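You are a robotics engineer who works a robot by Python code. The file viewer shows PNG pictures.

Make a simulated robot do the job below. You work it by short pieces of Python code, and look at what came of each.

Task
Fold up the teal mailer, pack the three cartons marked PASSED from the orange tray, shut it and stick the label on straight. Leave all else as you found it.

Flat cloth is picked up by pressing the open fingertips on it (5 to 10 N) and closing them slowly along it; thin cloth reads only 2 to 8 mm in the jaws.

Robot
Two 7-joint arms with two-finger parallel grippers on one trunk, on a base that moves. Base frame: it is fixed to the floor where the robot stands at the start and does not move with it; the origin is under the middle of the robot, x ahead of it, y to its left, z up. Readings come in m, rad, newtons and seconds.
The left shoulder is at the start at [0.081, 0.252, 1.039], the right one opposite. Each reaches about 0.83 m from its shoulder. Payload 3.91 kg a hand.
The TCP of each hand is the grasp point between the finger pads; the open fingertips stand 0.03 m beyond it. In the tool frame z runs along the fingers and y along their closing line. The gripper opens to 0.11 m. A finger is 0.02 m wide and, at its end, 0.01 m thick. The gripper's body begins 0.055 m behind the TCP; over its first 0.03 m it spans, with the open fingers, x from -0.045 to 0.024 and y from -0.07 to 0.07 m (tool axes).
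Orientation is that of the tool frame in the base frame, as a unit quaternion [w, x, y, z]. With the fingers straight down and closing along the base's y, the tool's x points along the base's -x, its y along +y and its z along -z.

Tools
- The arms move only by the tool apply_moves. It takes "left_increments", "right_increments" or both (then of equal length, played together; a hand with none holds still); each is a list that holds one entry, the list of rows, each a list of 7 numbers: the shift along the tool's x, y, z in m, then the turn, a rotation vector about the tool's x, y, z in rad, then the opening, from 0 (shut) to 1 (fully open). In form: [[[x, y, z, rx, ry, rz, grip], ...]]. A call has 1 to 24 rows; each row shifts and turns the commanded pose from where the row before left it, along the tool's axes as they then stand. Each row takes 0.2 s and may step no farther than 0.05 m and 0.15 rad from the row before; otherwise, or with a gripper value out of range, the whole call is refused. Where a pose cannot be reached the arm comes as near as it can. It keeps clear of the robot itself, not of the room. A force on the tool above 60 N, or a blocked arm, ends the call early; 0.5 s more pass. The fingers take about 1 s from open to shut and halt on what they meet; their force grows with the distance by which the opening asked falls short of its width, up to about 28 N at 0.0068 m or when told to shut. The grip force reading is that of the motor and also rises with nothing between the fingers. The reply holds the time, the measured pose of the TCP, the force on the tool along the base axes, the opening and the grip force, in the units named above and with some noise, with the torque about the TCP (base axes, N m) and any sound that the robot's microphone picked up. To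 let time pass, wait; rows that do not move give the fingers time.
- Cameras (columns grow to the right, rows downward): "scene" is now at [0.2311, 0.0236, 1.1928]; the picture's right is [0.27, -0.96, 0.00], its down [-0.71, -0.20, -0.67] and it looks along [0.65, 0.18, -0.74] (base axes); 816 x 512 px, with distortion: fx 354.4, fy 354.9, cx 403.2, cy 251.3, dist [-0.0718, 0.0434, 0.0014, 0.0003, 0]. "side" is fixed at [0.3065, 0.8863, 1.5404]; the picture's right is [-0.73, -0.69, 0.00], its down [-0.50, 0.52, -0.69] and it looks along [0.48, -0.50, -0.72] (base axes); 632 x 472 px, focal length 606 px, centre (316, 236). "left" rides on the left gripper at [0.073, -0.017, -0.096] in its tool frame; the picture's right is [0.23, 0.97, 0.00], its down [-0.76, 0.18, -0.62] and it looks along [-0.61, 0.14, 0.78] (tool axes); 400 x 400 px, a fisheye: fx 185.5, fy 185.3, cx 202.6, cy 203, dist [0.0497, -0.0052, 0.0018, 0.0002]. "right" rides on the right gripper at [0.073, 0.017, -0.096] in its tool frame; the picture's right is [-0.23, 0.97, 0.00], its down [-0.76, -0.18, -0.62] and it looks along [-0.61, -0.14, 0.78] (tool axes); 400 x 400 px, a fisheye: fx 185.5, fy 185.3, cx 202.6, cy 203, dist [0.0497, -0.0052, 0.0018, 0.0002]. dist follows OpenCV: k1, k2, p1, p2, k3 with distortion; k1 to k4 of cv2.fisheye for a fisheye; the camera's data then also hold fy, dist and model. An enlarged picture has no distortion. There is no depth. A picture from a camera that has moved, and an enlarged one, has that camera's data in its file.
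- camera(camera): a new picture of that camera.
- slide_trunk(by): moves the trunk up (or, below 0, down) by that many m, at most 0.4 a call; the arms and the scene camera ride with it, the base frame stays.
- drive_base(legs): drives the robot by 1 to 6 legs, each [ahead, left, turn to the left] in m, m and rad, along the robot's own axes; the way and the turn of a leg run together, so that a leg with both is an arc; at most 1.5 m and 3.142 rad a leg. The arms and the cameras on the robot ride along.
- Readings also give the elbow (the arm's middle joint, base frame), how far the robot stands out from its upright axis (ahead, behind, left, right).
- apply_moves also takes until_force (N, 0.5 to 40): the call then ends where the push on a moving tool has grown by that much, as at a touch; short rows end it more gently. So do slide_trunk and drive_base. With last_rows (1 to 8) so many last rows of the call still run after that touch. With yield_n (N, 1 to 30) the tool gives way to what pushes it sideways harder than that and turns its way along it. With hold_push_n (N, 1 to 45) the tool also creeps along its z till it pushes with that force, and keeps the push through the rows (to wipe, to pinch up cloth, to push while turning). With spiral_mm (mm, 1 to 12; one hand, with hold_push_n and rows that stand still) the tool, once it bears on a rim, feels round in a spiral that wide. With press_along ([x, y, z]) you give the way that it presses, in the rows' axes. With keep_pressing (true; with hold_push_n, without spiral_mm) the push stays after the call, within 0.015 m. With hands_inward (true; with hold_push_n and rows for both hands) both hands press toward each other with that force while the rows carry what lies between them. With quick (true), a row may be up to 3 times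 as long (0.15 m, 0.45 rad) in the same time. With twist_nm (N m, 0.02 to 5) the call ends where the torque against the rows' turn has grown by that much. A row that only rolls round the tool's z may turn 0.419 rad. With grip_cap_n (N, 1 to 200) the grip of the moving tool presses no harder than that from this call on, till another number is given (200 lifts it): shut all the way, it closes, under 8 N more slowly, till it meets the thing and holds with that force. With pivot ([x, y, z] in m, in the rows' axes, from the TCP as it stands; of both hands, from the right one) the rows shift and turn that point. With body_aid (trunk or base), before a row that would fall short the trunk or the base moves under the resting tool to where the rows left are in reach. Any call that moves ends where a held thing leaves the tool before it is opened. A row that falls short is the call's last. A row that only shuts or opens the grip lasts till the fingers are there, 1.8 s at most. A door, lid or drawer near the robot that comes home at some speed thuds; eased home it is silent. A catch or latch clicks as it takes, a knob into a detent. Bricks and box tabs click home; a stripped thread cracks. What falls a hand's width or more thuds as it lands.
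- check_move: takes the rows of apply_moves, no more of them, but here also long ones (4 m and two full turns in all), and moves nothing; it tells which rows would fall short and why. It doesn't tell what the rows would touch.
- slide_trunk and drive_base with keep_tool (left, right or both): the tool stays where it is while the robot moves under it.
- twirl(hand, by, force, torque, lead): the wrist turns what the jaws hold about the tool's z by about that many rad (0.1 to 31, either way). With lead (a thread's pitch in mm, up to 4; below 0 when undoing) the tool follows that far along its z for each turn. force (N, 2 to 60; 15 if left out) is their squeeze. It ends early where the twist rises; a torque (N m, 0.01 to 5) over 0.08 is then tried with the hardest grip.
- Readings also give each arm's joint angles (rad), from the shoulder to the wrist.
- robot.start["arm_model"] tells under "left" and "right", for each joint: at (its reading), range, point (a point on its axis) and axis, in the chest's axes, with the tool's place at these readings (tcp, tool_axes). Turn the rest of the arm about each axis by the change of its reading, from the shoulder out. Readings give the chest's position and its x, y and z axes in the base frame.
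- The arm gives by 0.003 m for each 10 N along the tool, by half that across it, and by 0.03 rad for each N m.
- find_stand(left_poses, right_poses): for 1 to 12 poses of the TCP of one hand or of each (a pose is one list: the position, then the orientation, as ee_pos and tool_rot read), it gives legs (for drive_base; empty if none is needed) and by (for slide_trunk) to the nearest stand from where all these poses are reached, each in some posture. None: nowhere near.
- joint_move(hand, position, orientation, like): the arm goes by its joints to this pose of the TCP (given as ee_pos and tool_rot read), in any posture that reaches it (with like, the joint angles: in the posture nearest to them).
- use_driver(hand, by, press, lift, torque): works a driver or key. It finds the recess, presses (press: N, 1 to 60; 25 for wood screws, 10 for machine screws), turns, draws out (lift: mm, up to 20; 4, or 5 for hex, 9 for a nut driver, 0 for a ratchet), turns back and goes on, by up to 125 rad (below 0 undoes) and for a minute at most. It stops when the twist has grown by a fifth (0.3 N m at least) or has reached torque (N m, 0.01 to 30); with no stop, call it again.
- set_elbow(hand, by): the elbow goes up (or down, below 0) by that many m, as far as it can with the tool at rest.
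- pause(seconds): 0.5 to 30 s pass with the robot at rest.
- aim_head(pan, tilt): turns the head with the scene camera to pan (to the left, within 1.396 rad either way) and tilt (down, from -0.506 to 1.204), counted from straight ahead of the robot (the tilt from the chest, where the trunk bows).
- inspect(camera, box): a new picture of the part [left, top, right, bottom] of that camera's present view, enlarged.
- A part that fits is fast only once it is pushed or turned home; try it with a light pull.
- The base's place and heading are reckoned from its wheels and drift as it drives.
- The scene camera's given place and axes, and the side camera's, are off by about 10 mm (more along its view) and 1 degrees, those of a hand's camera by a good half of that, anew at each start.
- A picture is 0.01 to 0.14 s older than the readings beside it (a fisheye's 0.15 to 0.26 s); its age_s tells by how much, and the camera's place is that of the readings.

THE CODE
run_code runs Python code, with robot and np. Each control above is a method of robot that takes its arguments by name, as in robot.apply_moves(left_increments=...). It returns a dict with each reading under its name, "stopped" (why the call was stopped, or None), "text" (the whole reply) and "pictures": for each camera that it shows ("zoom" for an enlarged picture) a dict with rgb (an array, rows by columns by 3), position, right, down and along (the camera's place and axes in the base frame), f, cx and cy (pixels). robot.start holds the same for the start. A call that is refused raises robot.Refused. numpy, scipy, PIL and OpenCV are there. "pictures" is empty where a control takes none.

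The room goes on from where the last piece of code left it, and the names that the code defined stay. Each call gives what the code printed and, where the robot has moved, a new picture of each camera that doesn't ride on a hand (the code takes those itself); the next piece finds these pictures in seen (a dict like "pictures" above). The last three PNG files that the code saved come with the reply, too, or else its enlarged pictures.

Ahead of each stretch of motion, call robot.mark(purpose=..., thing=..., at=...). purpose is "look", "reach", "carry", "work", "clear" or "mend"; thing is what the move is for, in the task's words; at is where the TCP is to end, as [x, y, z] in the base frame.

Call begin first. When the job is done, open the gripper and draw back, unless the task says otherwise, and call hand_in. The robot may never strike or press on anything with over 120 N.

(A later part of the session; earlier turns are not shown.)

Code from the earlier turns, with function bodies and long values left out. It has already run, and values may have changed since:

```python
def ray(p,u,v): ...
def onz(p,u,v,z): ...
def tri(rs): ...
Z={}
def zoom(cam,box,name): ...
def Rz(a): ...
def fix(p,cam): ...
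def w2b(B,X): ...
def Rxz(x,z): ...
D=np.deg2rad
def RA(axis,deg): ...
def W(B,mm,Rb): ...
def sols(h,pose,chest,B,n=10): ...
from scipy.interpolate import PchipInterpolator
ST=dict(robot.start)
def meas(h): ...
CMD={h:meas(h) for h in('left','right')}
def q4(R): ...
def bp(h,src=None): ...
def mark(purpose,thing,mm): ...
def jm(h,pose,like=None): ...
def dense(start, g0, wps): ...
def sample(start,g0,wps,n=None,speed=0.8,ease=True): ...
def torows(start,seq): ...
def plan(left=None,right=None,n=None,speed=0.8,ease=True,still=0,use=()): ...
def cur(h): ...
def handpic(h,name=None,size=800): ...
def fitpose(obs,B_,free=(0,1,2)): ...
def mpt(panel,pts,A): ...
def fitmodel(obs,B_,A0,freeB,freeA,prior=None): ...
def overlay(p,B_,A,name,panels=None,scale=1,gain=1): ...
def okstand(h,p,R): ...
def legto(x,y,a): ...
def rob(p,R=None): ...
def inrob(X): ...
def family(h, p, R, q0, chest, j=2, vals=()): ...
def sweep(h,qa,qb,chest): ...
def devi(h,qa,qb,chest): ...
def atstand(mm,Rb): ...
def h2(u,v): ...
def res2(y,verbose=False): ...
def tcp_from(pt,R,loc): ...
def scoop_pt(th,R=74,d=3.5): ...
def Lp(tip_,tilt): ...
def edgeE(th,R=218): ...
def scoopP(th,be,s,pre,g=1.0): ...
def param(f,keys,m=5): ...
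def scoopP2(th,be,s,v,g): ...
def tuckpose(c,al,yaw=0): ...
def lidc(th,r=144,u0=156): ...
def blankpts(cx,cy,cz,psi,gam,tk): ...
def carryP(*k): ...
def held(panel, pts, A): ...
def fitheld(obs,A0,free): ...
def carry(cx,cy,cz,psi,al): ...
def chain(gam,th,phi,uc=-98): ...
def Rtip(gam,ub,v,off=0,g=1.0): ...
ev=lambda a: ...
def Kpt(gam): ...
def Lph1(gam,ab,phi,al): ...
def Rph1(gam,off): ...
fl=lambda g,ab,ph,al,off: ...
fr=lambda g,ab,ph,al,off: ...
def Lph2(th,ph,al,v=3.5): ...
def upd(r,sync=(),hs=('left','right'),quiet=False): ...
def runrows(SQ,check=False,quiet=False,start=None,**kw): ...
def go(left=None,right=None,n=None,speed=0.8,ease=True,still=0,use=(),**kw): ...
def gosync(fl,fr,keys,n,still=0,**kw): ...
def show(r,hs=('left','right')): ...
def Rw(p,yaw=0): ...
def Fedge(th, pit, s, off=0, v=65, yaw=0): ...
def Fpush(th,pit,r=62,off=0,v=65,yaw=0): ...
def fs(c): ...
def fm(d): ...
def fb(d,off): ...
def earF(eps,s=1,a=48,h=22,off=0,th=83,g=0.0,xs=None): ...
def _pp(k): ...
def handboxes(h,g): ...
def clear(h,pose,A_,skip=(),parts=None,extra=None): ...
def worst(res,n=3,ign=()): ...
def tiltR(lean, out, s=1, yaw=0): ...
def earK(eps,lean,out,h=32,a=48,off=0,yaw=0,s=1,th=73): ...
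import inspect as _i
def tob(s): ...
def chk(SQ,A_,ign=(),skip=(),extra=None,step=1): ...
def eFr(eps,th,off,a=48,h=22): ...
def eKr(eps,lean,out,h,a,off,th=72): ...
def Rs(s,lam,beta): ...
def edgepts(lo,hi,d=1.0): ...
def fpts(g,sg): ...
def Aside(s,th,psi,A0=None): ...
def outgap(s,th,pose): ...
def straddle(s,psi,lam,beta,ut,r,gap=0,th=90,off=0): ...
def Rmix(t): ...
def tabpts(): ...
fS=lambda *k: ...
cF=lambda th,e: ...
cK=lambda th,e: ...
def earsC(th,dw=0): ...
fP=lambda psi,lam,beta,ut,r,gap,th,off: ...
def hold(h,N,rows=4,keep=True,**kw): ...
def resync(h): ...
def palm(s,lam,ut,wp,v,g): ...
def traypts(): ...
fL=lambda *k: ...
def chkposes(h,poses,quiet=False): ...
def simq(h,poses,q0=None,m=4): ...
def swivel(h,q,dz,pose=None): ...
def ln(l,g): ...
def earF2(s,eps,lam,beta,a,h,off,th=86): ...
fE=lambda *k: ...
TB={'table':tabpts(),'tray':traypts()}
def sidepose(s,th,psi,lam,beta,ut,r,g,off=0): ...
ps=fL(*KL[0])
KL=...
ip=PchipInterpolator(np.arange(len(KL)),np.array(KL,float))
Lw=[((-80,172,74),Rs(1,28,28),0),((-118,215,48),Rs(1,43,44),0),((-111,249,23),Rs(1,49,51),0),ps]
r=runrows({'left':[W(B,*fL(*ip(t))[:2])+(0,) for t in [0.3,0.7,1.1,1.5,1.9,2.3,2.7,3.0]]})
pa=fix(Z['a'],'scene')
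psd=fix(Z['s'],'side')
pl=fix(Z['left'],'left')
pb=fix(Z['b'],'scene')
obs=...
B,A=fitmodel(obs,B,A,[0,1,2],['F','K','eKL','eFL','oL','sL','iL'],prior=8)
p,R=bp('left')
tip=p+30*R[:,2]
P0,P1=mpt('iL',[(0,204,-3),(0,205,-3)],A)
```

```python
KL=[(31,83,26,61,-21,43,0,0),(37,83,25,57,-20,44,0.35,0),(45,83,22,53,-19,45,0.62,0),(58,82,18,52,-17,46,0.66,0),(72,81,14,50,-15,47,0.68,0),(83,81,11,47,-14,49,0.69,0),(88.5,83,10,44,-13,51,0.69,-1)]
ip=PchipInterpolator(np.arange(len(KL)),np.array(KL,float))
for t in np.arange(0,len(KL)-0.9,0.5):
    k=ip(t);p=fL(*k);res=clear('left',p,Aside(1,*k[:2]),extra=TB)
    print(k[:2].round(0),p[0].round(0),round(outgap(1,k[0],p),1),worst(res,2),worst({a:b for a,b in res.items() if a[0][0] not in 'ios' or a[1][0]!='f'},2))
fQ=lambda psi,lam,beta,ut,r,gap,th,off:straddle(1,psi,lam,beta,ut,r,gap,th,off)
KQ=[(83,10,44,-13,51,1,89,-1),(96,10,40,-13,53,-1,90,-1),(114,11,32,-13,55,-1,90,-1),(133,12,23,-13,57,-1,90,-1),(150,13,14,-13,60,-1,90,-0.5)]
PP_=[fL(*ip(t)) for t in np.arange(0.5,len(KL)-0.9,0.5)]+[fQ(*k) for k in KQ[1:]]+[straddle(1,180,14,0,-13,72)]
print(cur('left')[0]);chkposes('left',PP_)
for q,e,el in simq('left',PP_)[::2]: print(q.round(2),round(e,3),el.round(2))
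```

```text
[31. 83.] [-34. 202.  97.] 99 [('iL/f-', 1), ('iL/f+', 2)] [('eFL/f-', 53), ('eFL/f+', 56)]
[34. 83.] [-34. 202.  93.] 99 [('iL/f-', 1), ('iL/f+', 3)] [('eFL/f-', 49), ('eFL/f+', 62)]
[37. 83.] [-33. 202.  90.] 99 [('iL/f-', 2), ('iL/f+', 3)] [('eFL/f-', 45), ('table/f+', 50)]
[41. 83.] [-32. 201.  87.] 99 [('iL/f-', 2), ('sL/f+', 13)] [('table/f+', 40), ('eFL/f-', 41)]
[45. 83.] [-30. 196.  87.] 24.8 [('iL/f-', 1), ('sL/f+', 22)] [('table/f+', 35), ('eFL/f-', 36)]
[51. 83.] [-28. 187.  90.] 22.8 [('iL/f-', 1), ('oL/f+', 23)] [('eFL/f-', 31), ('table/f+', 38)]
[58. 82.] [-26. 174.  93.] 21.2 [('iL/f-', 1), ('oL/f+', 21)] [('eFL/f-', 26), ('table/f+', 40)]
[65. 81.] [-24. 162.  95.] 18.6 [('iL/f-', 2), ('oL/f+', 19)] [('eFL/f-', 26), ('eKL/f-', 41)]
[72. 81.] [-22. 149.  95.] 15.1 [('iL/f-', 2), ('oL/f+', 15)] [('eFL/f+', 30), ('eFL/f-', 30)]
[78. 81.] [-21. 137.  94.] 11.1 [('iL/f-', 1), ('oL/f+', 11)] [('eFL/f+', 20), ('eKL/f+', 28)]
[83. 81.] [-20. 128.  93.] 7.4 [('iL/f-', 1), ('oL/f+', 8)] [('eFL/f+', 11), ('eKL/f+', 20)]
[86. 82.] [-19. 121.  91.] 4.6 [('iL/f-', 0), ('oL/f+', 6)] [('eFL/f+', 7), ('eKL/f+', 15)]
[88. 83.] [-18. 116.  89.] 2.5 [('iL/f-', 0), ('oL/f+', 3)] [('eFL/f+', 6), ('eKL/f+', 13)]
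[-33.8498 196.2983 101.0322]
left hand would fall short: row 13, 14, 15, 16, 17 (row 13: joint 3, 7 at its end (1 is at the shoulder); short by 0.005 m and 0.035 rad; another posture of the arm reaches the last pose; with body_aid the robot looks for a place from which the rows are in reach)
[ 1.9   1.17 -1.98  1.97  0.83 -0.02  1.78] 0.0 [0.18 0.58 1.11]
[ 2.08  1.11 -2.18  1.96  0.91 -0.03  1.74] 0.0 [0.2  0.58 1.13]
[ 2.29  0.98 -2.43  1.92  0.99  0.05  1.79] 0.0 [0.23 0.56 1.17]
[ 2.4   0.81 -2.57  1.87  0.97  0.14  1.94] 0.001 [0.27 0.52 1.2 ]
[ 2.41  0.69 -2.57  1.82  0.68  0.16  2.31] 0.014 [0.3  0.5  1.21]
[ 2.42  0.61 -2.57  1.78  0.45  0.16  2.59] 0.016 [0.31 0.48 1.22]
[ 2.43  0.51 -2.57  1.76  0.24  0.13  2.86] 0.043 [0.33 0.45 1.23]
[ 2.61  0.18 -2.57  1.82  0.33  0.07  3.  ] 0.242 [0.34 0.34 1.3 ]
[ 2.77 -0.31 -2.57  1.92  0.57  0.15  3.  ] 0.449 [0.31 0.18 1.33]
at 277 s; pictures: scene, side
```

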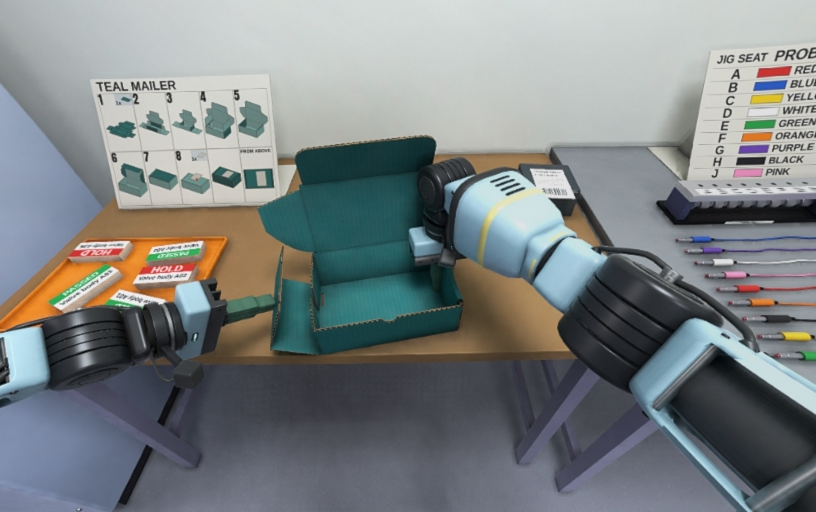

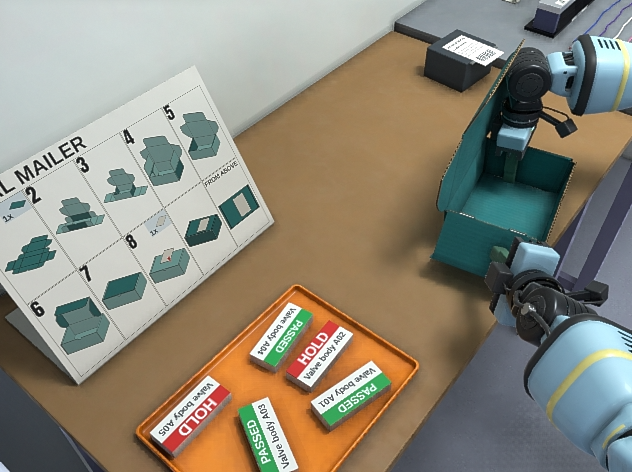

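```python
print(ST['left_elbow'])
for dz in(-0.08,-0.12,-0.16):
    q0,el=swivel('left',ST['left_joint angles'],dz);print(dz,q0.round(2),el.round(3))
    for q,e,el in simq('left',PP_,q0)[::4]: print('   ',q.round(2),round(e,3),el.round(2))
```

```text
[0.1707, 0.5858, 1.0895]
-0.08 [ 1.    1.13 -0.88  2.    1.32 -0.36  1.07] [0.131 0.575 1.009]
    [ 1.02  1.12 -0.91  1.97  1.41 -0.39  0.97] 0.0 [0.13 0.57 1.01]
    [ 1.13  1.05 -0.93  1.92  1.42 -0.61  0.95] 0.0 [0.16 0.56 1.  ]
    [ 1.26  0.88 -0.98  1.82  1.45 -0.82  0.95] 0.0 [0.21 0.53 0.99]
    [ 1.36  0.77 -1.05  1.76  1.32 -0.97  1.05] 0.0 [0.25 0.51 0.99]
    [ 1.59  0.53 -1.36  1.66  0.95 -1.5   1.29] 0.0 [0.32 0.44 1.01]
-0.12 [ 0.79  1.02 -0.59  2.    1.32 -0.51  0.98] [0.116 0.557 0.969]
    [ 0.81  1.02 -0.61  1.97  1.37 -0.55  0.91] 0.0 [0.12 0.56 0.97]
    [ 0.95  0.96 -0.67  1.92  1.36 -0.75  0.91] 0.0 [0.15 0.55 0.97]
    [ 1.12  0.8  -0.76  1.82  1.37 -0.95  0.92] 0.0 [0.2  0.52 0.96]
    [ 1.24  0.7  -0.87  1.76  1.25 -1.09  1.01] 0.0 [0.24 0.49 0.96]
    [ 1.49  0.51 -1.23  1.66  0.87 -1.58  1.23] 0.0 [0.31 0.44 0.99]
-0.16 [ 0.66  0.88 -0.38  2.    1.29 -0.67  0.9 ] [0.106 0.531 0.929]
    [ 0.69  0.88 -0.4   1.97  1.33 -0.71  0.85] 0.0 [0.11 0.53 0.93]
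    [ 0.83  0.85 -0.49  1.92  1.31 -0.88  0.87] 0.0 [0.14 0.53 0.93]
    [ 1.03  0.72 -0.61  1.82  1.31 -1.06  0.89] 0.0 [0.2  0.5  0.93]
    [ 1.15  0.64 -0.74  1.76  1.19 -1.18  0.97] 0.0 [0.23 0.48 0.94]
    [ 1.42  0.48 -1.13  1.66  0.81 -1.63  1.19] 0.0 [0.3  0.43 0.97]
at 277 s; pictures: none, as the robot has not moved
```

```python
mark('work','teal mailer: stand the left side wall up and bend it over',fL(*KL[-1])[0])
r=robot.set_elbow(hand='left',by=-0.11);upd(r,hs=('left',))
t=chkposes('left',PP_);assert 'every row' in t
KL[0]=(33,83,26,61,-21,43,0,0);KL[1]=(39,83,25,57,-20,44,0.35,0);KL[2]=(47,83,22,53,-19,45,0.62,0)
ip=PchipInterpolator(np.arange(len(KL)),np.array(KL,float))
r=runrows({'left':[W(B,*fL(*ip(t))[:2])+(fL(*ip(t))[2],) for t in [0.4,0.9,1.4,1.9,2.4,2.9,3.4,3.9,4.4,4.8,5.2,5.6,5.85,6.0,6.0]]},grip_cap_n=14)
zoom('scene',[265,225,385,365],'a');overlay(fix(Z['a'],'scene'),B,Aside(1,88,83),'ov');handpic('left')
```

```text
t 279.2 stopped: None
  left uvw [-34.9 197.8 102.7] z [ 0.46 -0.78 -0.43] y [ 0.01  0.48 -0.87] F [-0.1  1.6 -0.4] M [ 0.04  0.01 -0.03] w 0.0 gf 21.5 q [ 0.84  1.05 -0.66  2.01  1.32 -0.48  1.  ]
every row is in reach
rows 15 t 282.4 stopped: None
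  left uvw [-18.9 117.6  90.8] z [ 0.18 -0.68 -0.71] y [ 0.    0.72 -0.69] F [0.1 1.6 1.3] M [ 0.04  0.04 -0.04] w 0.0756 gf 1.2 q [ 1.22  0.76 -0.86  1.78  1.33 -1.02  0.98]
at 282 s; pictures: scene, side, a.png, ov.png, left.png
```

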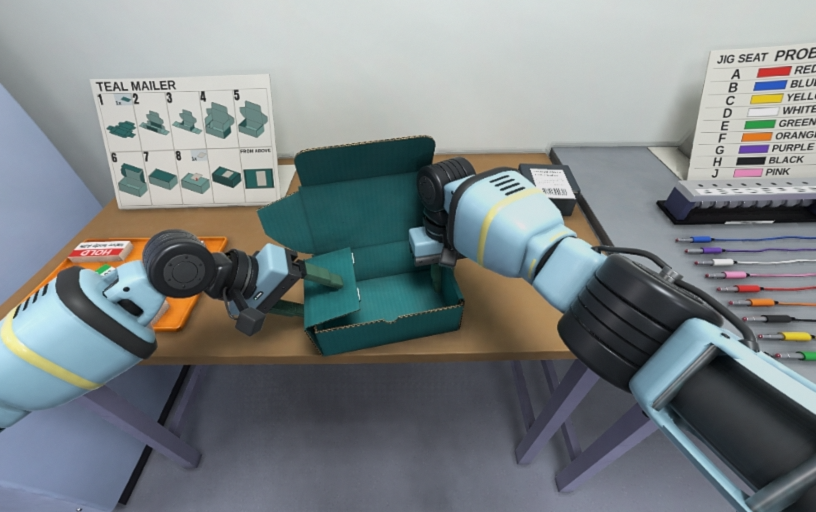

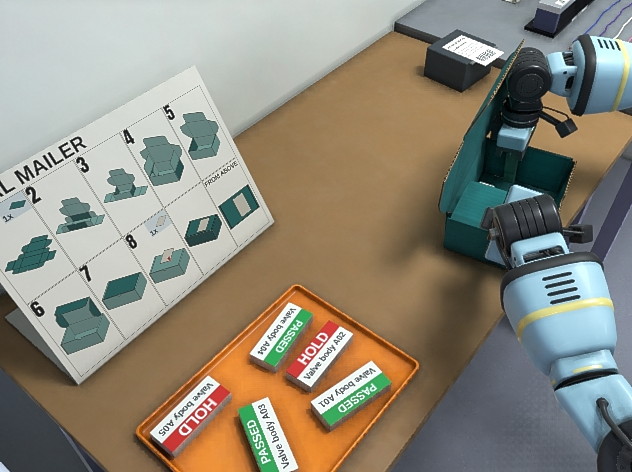

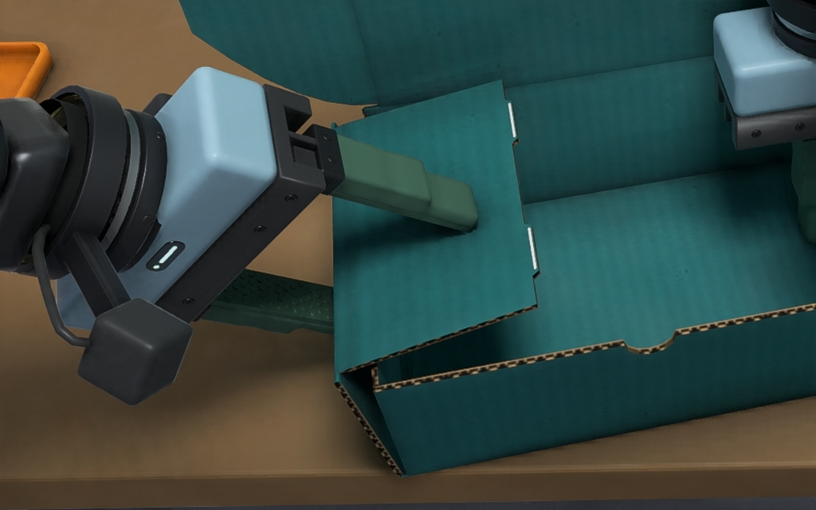

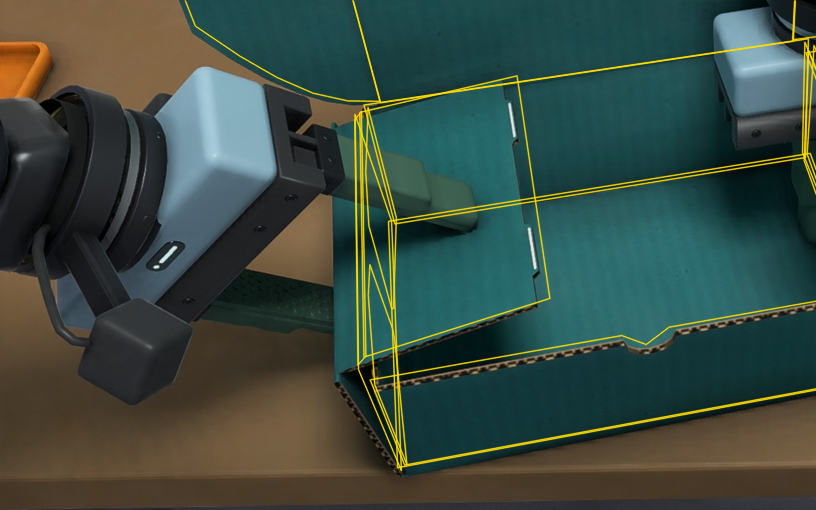

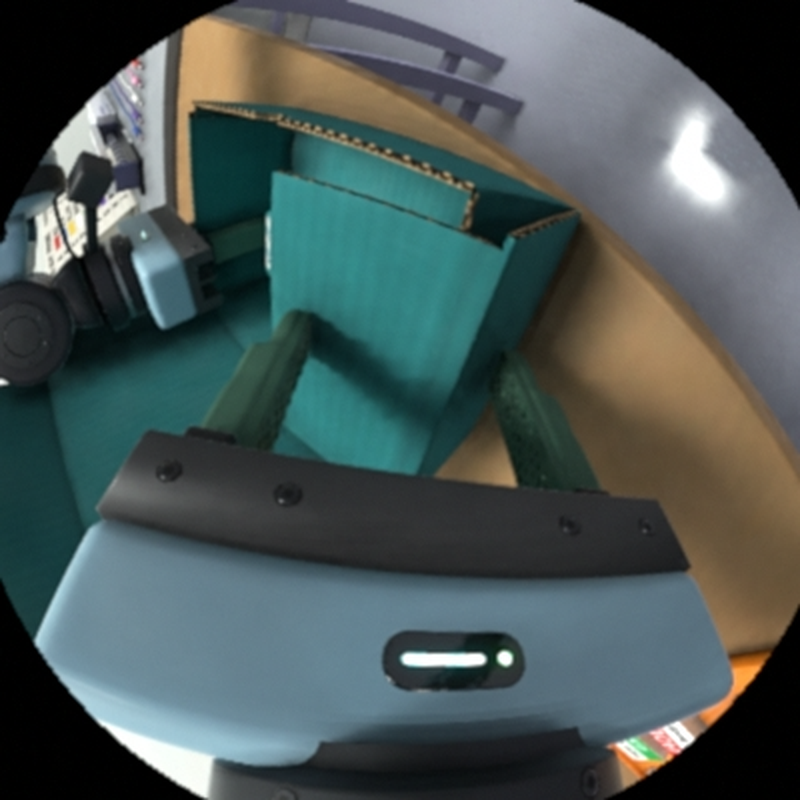

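```python
pa=fix(Z['a'],'scene');pl=fix(Z['left'],'left')
obs=[(pa,'iL',(-68.5,282.6,-3),(537,304)),(pa,'iL',(68.5,282.6,-3),(501,80)),(pa,'oL',(-75,197.5,-1.5),(338,385)),(pa,'oL',(-75,116,-1.5),(402,473)),(pa,'F',(-155,113,-1.5),(376,389)),(pa,'F',(-155,11,-1.5),(622,344)),(pa,'F',(-155,-11,-1.5),(678,333)),(pa,'K',(156,113,-1.5),(365,108)),
(pl,'oL',(-75,197.5,-1.5),h2(513,235)),(pl,'iL',(-68.5,282.6,-3),h2(275,174)),(pl,'oL',(-75,116,-1.5),h2(579,212)),(pl,'F',(-155,113,-1.5),h2(472,187)),(pl,'F',(-155,-113,-1.5),h2(197,104))]
A.update(oL=82,sL=45,iL=45)
B,A=fitmodel(obs,B,A,[0,1,2],['F','K','oL','sL','iL'],prior=5)
p,R=bp('left');g=ST['left_gripper_width']/0.11
print('outer gap',outgap(1,A['oL'],(p,R,g)),worst(clear('left',(p,R,g),A),3),p,cur('left')[0],bp('right')[0])
tip=p+R@np.array([0,-55*g,30]);P0,P1=mpt('iL',[(0,204,-3),(0,205,-3)],A);print((tip-P0)@(P1-P0))
```

```text
B [0.5996 0.1069 0.2958 0.782 ] {'F': 84.4, 'K': 84.5, 'oL': 82.4, 'sL': 48.2, 'iL': 41.0} sd [0.    0.    0.002 0.248 0.591 0.208 3.051 3.147] res [[-1, 1], [0, -1], [3, -3], [1, 5], [0, 1], [4, -1], [1, 0], [-1, 0], [1, 3], [0, -1], [4, 1], [4, 3], [-2, -1]]
outer gap 1.2682169287554708 [('iL/f-', 3), ('oL/f+', 3), ('eFL/f+', 5)] [-14.7466 119.1816  90.8   ] [-14.1224 117.2365  88.8696] [  21.477  -111.1815   31.4   ]
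52.279788035814384
at 282 s; pictures: none, as the robot has not moved
```

```python
B[:2]+=(Rz(B[2])@np.array([0,0.0015,0]))[:2]
KQ=[(89,10,44,-9,52,0,84,0),(94,10,42,-9,52,0,88,-1),(104,11,37,-9,53,0,89,-1),(118,11,30,-9,55,0,89,-1),(134,12,22,-9,57,0,89,-1),(150,13,14,-9,60,0,89.5,-0.5)]
for k in KQ: p=fQ(*k);print(k[0],p[0].round(1),round(p[2]*110,1),worst(clear('left',p,Aside(1,90,k[0])),3,ign=('iL','oL','sL','eFL','eKL')))
print(bp('left')[0])
mark('work','teal mailer: fold the left inner wall down over the ears',fQ(*KQ[-1])[0])
r=go(left=param(fQ,KQ,3)[1:],n=13,still=1,until_force=8,use=('left',))
zoom('scene',[265,225,385,365],'a');handpic('left')
```

```text
89 [-14.2 118.9  90.5] 70.0 [('base/f+', 39), ('sL/body', 58), ('iL/body', 58)]
94 [-14.2 112.7  82.4] 73.0 [('base/f+', 30), ('sL/body', 48), ('iL/body', 48)]
104 [-14.7 109.1  77.2] 70.0 [('base/f+', 27), ('sL/body', 41), ('iL/body', 41)]
118 [-14.7 106.6  71. ] 62.9 [('base/f+', 25), ('sL/body', 35), ('iL/body', 35)]
134 [-15.2 105.6  63.8] 52.3 [('base/f+', 24), ('sL/body', 28), ('iL/body', 28)]
150 [-15.7 105.8  55.7] 40.3 [('base/f+', 20), ('sL/body', 20), ('iL/body', 20)]
[-14.7466 117.6816  90.8   ]
rows 14 t 285.5 stopped: None
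  left uvw [-15.1 105.   56.5] z [ 0.22 -0.24 -0.95] y [ 0.    0.97 -0.24] F [-0.4  2.2  4.2] M [ 0.05 -0.01  0.01] w 0.0387 gf 2.2 q [ 1.42  0.59 -1.09  1.73  0.96 -1.43  1.22]
at 286 s; pictures: scene, side, a.png, left.png
```

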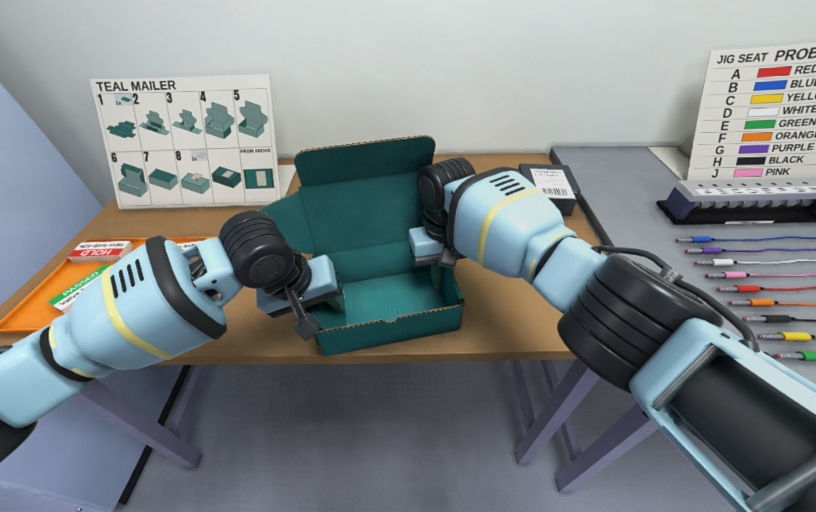

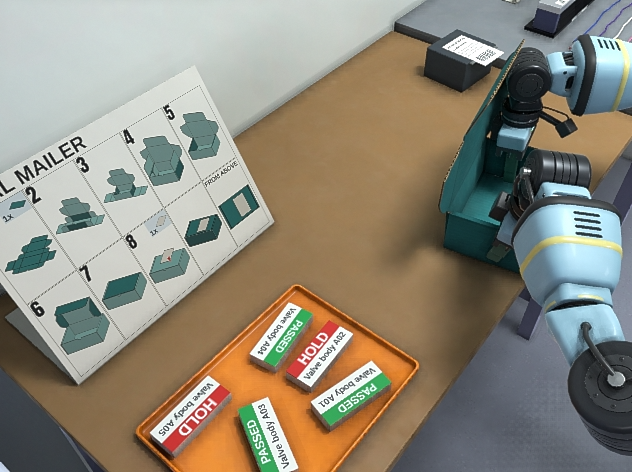

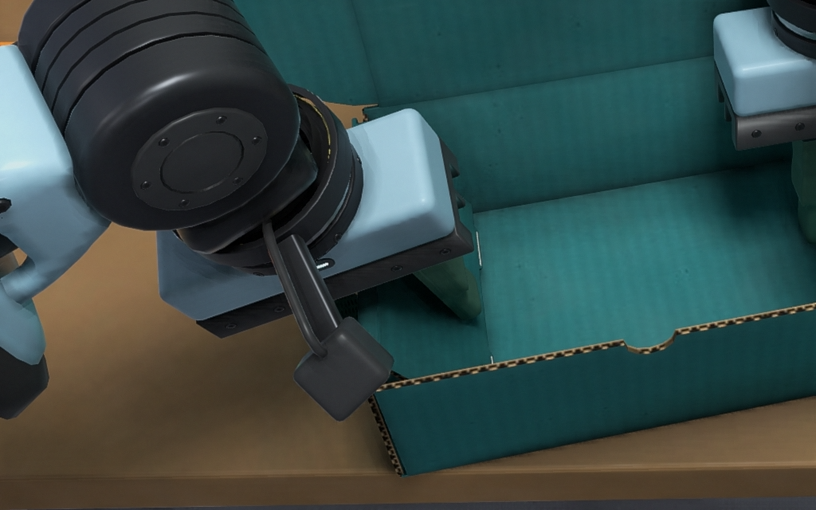

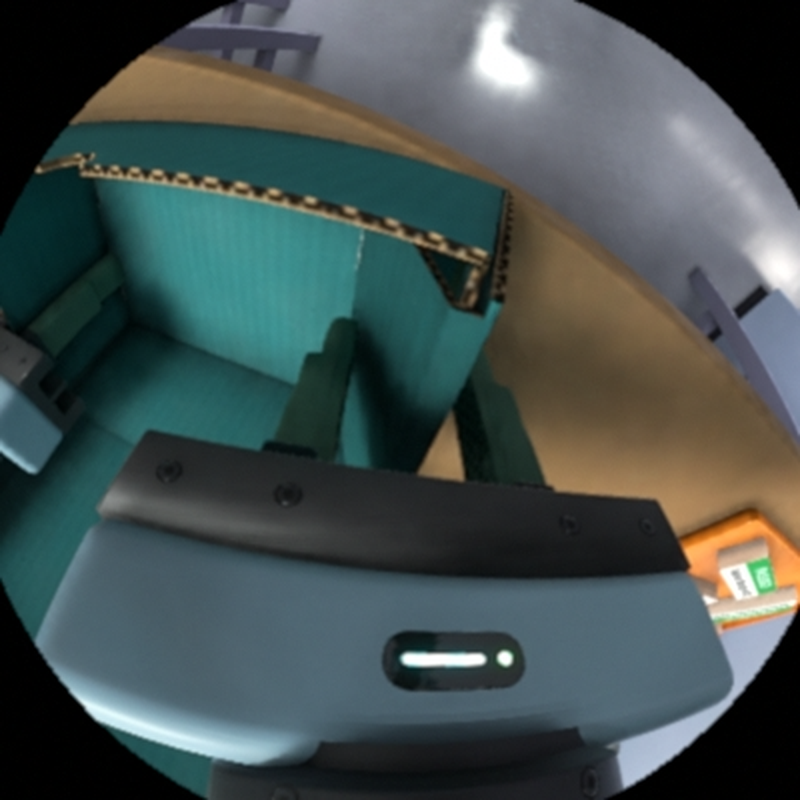

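```python
KQ=[(160,13.5,9,-9,60,0,90,-0.5),(168,14,5,-9,60.5,0,90,-0.5),(175,14,2,-9,61,0,90,-0.5)]
P_=[fQ(*k) for k in KQ];R1=Rs(1,14,0);pE=np.array([-9-30*R1[0,2],112.8,46.5])
for p in P_: print(p[0].round(1),round(p[2]*110,1))
seq=P_+[(pE,R1,0.08),(pE,R1,0.03)]+[(pE,R1,0.0)]*2
mark('work','teal mailer: press the left inner wall out and down until its tabs click',pE-[0,0,13])
r=runrows({'left':[W(B,p[0],p[1])+(p[2],) for p in seq]},grip_cap_n=20)
handpic('left')
if r['left_gripper_width']<0.0105:
    r=hold('left',42,rows=9,keep=False,grip_cap_n=13,press_along=[float(a) for a in R1.T@np.array([0.05,0,-1])])
    zoom('left',[110,90,290,270],'h')
```

```text
[-16.  107.5  52.7] 30.4
[-16.3 109.3  50.5] 22.2
[-16.3 111.4  48.8] 14.7
rows 7 t 288.3 stopped: None
  left uvw [-16.2 112.3  48.9] z [ 0.24 -0.   -0.97] y [0. 1. 0.] F [-0.7  3.   8.4] M [ 0.02  0.15 -0.06] w 0.009 gf 11.8 q [ 1.5   0.51 -1.21  1.68  0.88 -1.61  1.24]
t 290.3 stopped: None
  left uvw [-15.6 112.7  32.2] z [ 0.24 -0.   -0.97] y [ 0.  1. -0.] F [-8.1  8.5 41.9] M [ 0.04  0.57 -0.04] w 0.0091 gf 13.0 q [ 1.47  0.5  -1.22  1.64  0.86 -1.58  1.23]
  >> heard: click, click
at 290 s; pictures: scene, side, left.png, h.png
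```

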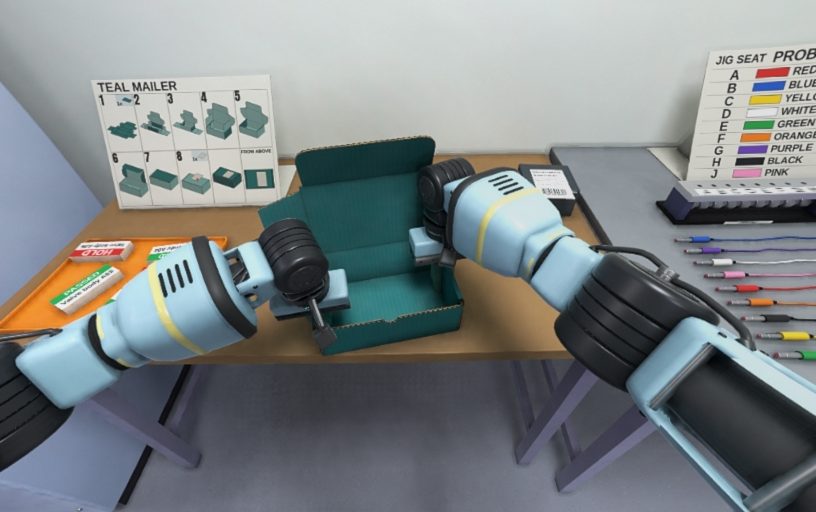

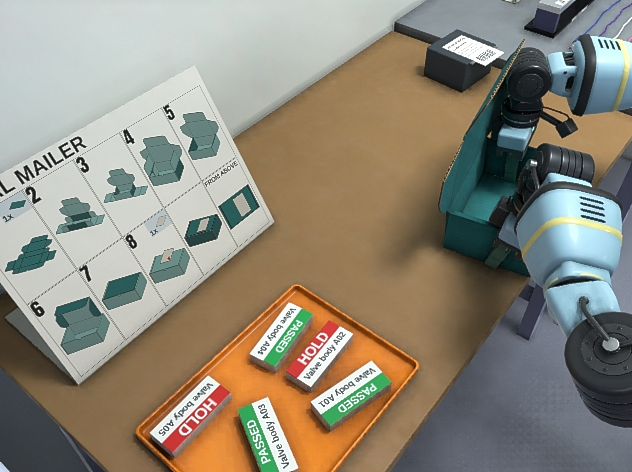

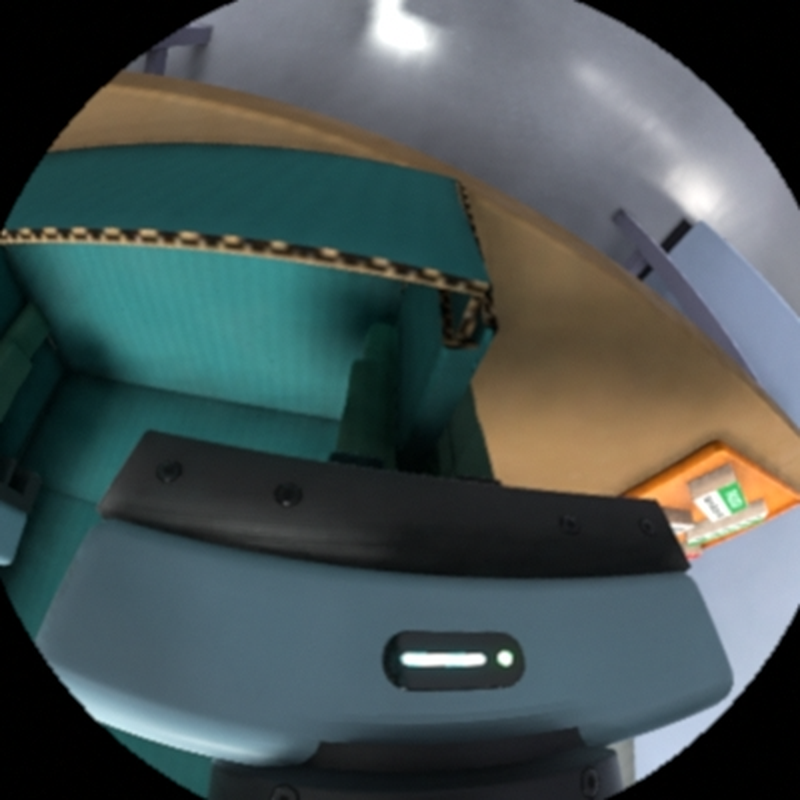

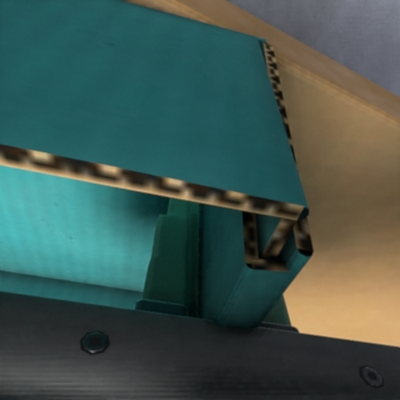

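```python
zoom('side',[130,270,430,472],'t');zoom('side',[400,10,520,100],'lab');zoom('scene',[0,225,235,340],'ts')
```

```text
at 290 s; pictures: t.png, lab.png, ts.png
```

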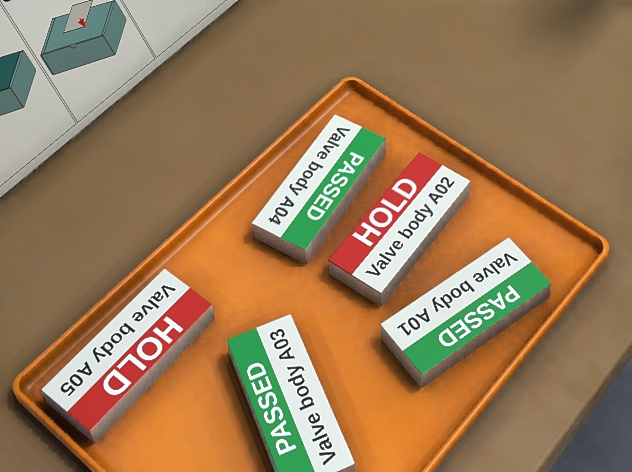

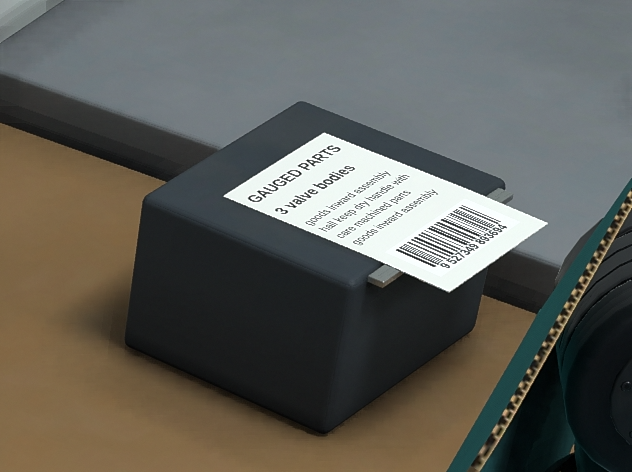

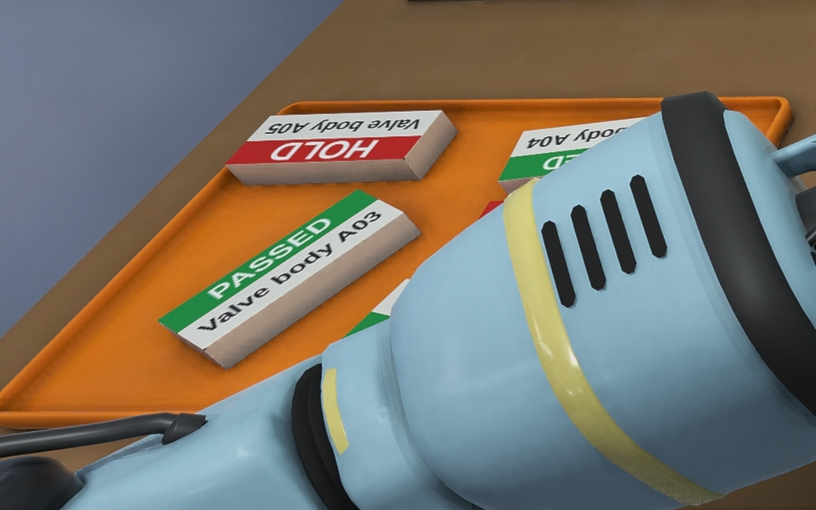

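```python
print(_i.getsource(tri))
pt=fix(Z['t'],'side');ps_=fix(Z['ts'],'scene');plab=fix(Z['lab'],'side')
for a,b in[((227,339),(359,189)),((290,314),(404,212)),((165,268),(442,110)),((214,306),(404,158)),((42,391),(270,115)),((92,431),(227,163)),((252,222),(523,131))]:
    print(np.round(tri([(pt,*a),(ps_,*b)])[0] if isinstance(tri([(pt,*a),(ps_,*b)]),tuple) else tri([(pt,*a),(ps_,*b)]),4))
```

```text
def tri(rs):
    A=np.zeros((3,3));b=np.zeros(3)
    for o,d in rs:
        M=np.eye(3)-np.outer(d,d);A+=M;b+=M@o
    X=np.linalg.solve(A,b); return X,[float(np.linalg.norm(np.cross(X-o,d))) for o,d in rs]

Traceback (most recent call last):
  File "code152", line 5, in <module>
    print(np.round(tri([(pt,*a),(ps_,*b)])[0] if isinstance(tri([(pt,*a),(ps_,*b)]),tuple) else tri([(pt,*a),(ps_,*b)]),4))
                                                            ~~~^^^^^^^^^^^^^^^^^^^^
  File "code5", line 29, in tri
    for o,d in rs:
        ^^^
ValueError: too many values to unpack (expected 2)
at 290 s; pictures: none, as the robot has not moved
```

```python
for a,b in[((227,339),(359,189)),((290,314),(404,212)),((165,268),(442,110)),((214,306),(404,158)),((42,391),(270,115)),((92,431),(227,163)),((252,222),(523,131))]:
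    X,e=tri([ray(pt,*a),ray(ps_,*b)]);print(X.round(4),np.round(e,4))
CP={'A01':[(380,325),(508,238),(551,283),(421,375)],'A02':[(328,262),(421,152),(471,180),(380,292)],'A04':[(252,222),(336,113),(386,140),(305,252)]}
for k,v in CP.items():
    P=np.array([onz(pt,*a,0.805) for a in v]);print(k,P[:,:2].round(3).tolist(),np.linalg.norm(P-np.roll(P,1,0),axis=1).round(4),P.mean(0).round(3))
print('A03',[onz(ps_,*a,0.805).round(3) for a in[(359,189),(404,212),(205,350),(159,320)]])
print('printer base',[onz(plab,*a,0.778).round(3) for a in[(126,347),(326,436),(474,332)]])
for z in(0.835,0.845,0.855): print(z,[onz(plab,*a,z)[:2].round(3).tolist() for a in[(223,194),(324,132),(547,223),(448,292)]],onz(plab,358,280,z)[:2].round(3))
```

```text
[0.6542 0.6933 0.8001] [0.0012 0.0012]
[0.6381 0.6534 0.8002] [0.0011 0.0011]
[0.7228 0.6882 0.8009] [0.0011 0.0011]
[0.6792 0.6834 0.8003] [0.0001 0.0001]
[0.7109 0.7958 0.8008] [0.0007 0.0007]
[0.6682 0.7897 0.8004] [0.0004 0.0004]
[0.7076 0.6242 0.801 ] [0.0011 0.0011]
A01 [[0.59, 0.62], [0.572, 0.514], [0.53, 0.521], [0.547, 0.627]] [0.0428 0.1073 0.043  0.1075] [0.56  0.57  0.805]
A02 [[0.647, 0.611], [0.663, 0.503], [0.621, 0.496], [0.606, 0.603]] [0.0414 0.1094 0.0422 0.108 ] [0.634 0.553 0.805]
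A04 [[0.707, 0.625], [0.732, 0.52], [0.688, 0.512], [0.663, 0.616]] [0.0441 0.1079 0.0442 0.1068] [0.698 0.569 0.805]
A03 [array([0.648, 0.686, 0.805]), array([0.633, 0.647, 0.805]), array([0.533, 0.685, 0.805]), array([0.55 , 0.726, 0.805])]
printer base [array([ 0.995, -0.179,  0.778]), array([ 0.889, -0.181,  0.778]), array([ 0.889, -0.296,  0.778])]
0.835 [[0.989, -0.229], [0.988, -0.307], [0.871, -0.306], [0.871, -0.228]] [ 0.904 -0.21 ]
0.845 [[0.979, -0.214], [0.979, -0.29], [0.863, -0.289], [0.863, -0.212]] [ 0.896 -0.194]
0.855 [[0.969, -0.198], [0.969, -0.273], [0.855, -0.272], [0.855, -0.196]] [ 0.887 -0.178]
at 290 s; pictures: none, as the robot has not moved
```

```python
A.update(oL=90,sL=90,iL=90,eFL=90,eKL=90,lid=10)
for h in('left','right'): ST.pop(h+'_mean force',None)
print(ST['left_force'],ST['right_force'],cur('right')[0],bp('right')[0],bp('left')[0])
resync('left');print(cur('left')[0])
Bn=np.array([0.7106,0.110,0.084,0.782])
pg,Rg=np.array([-15.6,112.7,32.5]),Rs(1,14,0)
def carry(t,dw):
    Bq=B+(Bn-B)*t;p,R=W(Bq,pg+[0,0,dw],Rg);return (p,R,0.0)
pw,Rw0=rob((0.50,-0.255,1.0),tiltR(8,22,-1))
p0,R0=cur('right')
Rr=[((p0[0]-1,p0[1],36),Rs(-1,-5,0),0.25),((12,-112,70),Rs(-1,2,0),0.3),((-2,-120,128),Rs(-1,8,2),0.3),((-40,-185,185),Rs(-1,8,12)@RA([0,0,1],-40),0.3),(pw,Rw0,0.3)]
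print(Rr[3][1].round(2),Rw0.round(2),pw)
SQ,RW=plan(right=Rr,n=20);n=20
tt=np.clip((np.arange(n)+1-6)/11,0,1);tt=tt*tt*(3-2*tt)
dws=np.interp(np.arange(n),[0,1,2,3,5,7,16,18,19],[-14,-7,-2,0,1,5,5,0,-1])
SQ['left']=[carry(t,dw) for t,dw in zip(tt,dws)]
for i in range(0,n,2):
    Bq=B+(Bn-B)*tt[i];s=SQ['right'][i];pose=(w2b(Bq,s[0])*1000,Rz(Bq[2]).T@s[1],s[2]);print(i,pose[0].round(0),worst(clear('right',pose,A),3))
runrows(SQ,check=True)
```

```text
[-10.2, 5.8, 41.9] [8.6, 2.2, 14.7] [  20.1011 -112.0241   23.8072] [  22.113  -114.0252   30.6   ] [-15.6301 112.7238  32.2   ]
[-11.2713 110.9741  12.6372]
[[-0.76 -0.64  0.14]
 [-0.61  0.77  0.21]
 [-0.24  0.07 -0.97]] [[-0.17 -0.96  0.2 ]
 [-0.91  0.23  0.34]
 [-0.37 -0.13 -0.92]] [-148.2167 -267.5945  218.    ]
0 [  20. -112.   26.] [('tuck/wrist', -20), ('dR/wrist', -17), ('lid/wrist', -16)]
2 [  13. -112.   63.] [('tuck/wrist', -13), ('dR/box', 7), ('oR/f-2', 10)]
4 [  -2. -120.  127.] [('sR/f+', 17), ('iR/f+', 17), ('oR/f+', 20)]
6 [ -14. -134.  151.] [('tuck/box', 34), ('sR/f+', 39), ('oR/f+', 39)]
8 [ -35. -148.  167.] [('sR/f+', 56), ('oR/f+', 56), ('iR/f+', 58)]
10 [ -64. -166.  179.] [('oR/f+', 74), ('sR/f+', 74), ('F/f+', 76)]
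12 [ -96. -189.  190.] [('oR/f+', 99), ('F/f+', 99), ('sR/f+', 100)]
14 [-132. -219.  201.] [('oR/f-', 135), ('sR/f-', 136), ('F/f-', 137)]
16 [-165. -251.  210.] [('oR/f-', 171), ('F/f-', 171), ('sR/f-', 172)]
18 [-194. -279.  217.] [('F/f-', 204), ('oR/f-', 204), ('eFR/f-', 205)]
rows 20 step 0.7 every row is in reach
at 290 s; pictures: scene, side
```

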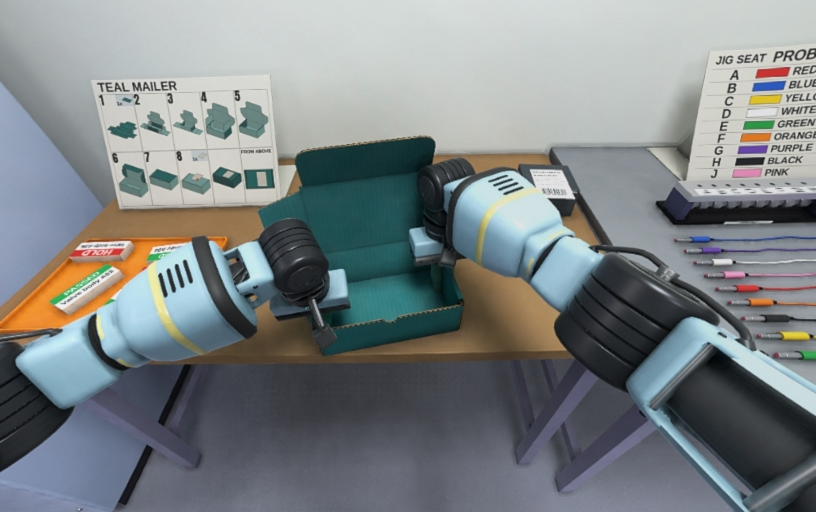

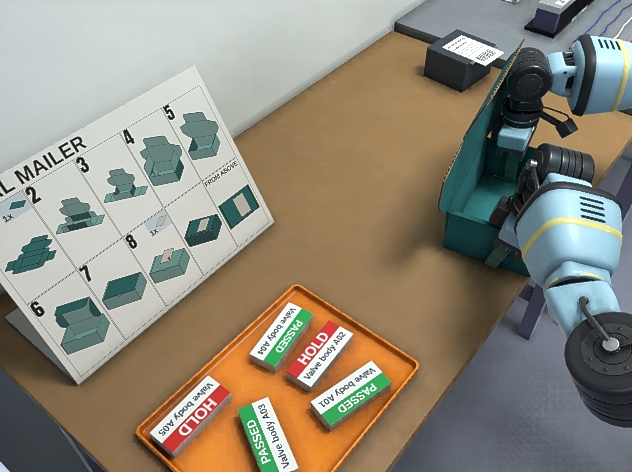

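```python
SQ['right']=[(CMD['right'][0],CMD['right'][1],0.25)]+SQ['right']
SQ['left']=[carry(0,-18)]+SQ['left']+[SQ['left'][-1]];SQ['right'].append(SQ['right'][-1])
robot.mark(purpose='carry',thing='teal mailer: square it and set it farther onto the table',at=[float(a) for a in SQ['left'][-1][0]])
r=runrows(SQ,grip_cap_n=200)
B=Bn.copy();show(r)
```

```text
rows 22 t 295.7 stopped: None
  right uvw [-152.2 -270.1  215.1] z [ 0.21  0.34 -0.92] y [-0.96  0.24 -0.13] F [ 0.7 -0.  -0.2] M [ 0.01 -0.02  0.01] w 0.0331 gf 0.0 q [ 1.48  0.94 -0.73  1.92  1.54 -1.64 -0.72]
  left uvw [113.3  83.9  31.5] z [ 0.23 -0.05 -0.97] y [ 0.21  0.98 -0.  ] F [0.3 1.6 3. ] M [-0.06  0.31  0.05] w 0.0087 gf 27.3 q [ 1.63  0.23 -1.18  0.93  0.94 -1.36  0.64]
t 295.7 stopped: None
  left uvw [-18.  113.5  31.5] z [ 0.23 -0.   -0.97] y [-0.  1. -0.] F [-0.1  1.6  3. ] M [-0.13  0.29  0.05] w 0.0087 gf 27.3 q [ 1.63  0.23 -1.18  0.93  0.94 -1.36  0.64]
  right uvw [-203.1 -288.4  215.1] z [ 0.13  0.37 -0.92] y [-0.99  0.03 -0.13] F [ 0.7  0.1 -0.2] M [ 0.02 -0.02  0.01] w 0.0331 gf 0.0 q [ 1.48  0.94 -0.73  1.92  1.54 -1.64 -0.72]
at 296 s; pictures: scene, side
```

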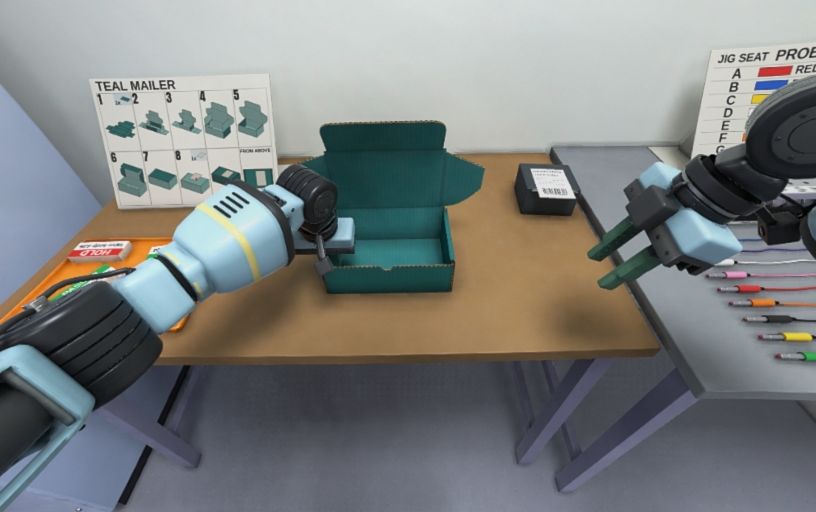

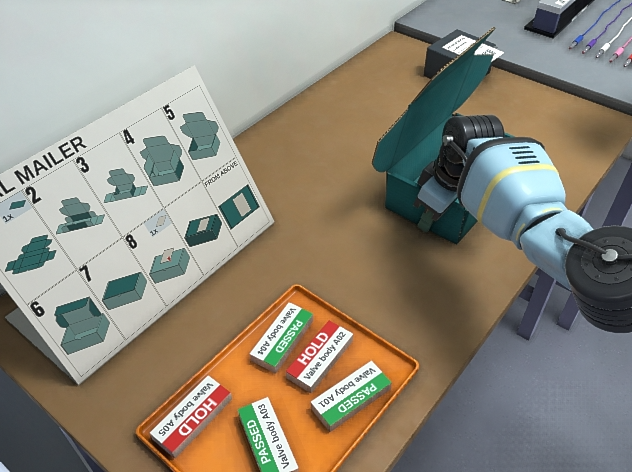

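```python
def Rc(yaw,lean=7):
    xh=RA([0,0,1],yaw)@np.array([0,1.,0]);return Rxz(xh,-(np.cos(D(lean))*np.array([0,0,1.])+np.sin(D(lean))*xh))
def wb(p,R,g): return (w2b(B,np.array(p,float))*1000,Rz(B[2]).T@R,g)
zoom('scene',[500,150,590,225],'labs')
CMD['left']=meas('left');p0,R0=cur('left')
hov=np.array([0.562-0.159,0.566-0.0134,0.915])
Lw=[(p0+[0,0,1],R0,0.28),(p0+[-8,0,45],R0,0.3),(p0+[-25,4,100],Rs(1,14,0),0.35),wb((0.56,0.36,0.935),Rc(55,11),0.5),wb(hov,Rc(-9.4),0.62)]
SQ,RW=plan(left=Lw[1:],speed=0.85);SQ['left']=[W(B,*Lw[0][:2])+(0.28,)]+SQ['left']
chk(SQ,dict(A,lid=8),step=3);runrows(SQ,check=True)
```

```text
l 0 [-18. 114.  32.] 0.28 [('oL/body', -1), ('sL/body', -1), ('iL/body', -1)]
l 3 [-34. 115. 109.] 0.33 [('iL/f-', 11), ('sL/f-', 11), ('eFL/f-', 15)]
l 6 [-70. 148. 144.] 0.4 [('oL/f-', 31), ('sL/f-', 32), ('F/f-', 32)]
l 9 [-110.  228.  152.] 0.47 [('oL/f-', 93), ('F/f-', 93), ('eFL/f-', 94)]
l 12 [-150.  294.  153.] 0.52 [('F/f-', 173), ('eFL/f-', 174), ('oL/f-', 174)]
l 15 [-189.  354.  151.] 0.55 [('oL/f+', 251), ('F/f+', 252), ('sL/f+', 252)]
l 18 [-229.  411.  145.] 0.59 [('oL/f+', 305), ('F/f+', 306), ('eFL/f+', 306)]
l 21 [-265.  461.  135.] 0.62 [('oL/f+', 355), ('F/f+', 355), ('eFL/f+', 355)]
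l 22 [-269.  467.  133.] 0.62 [('oL/body', 360), ('F/body', 361), ('F/f+', 361)]
rows 23 step 0.77 every row is in reach
at 296 s; pictures: scene, side, labs.png
```

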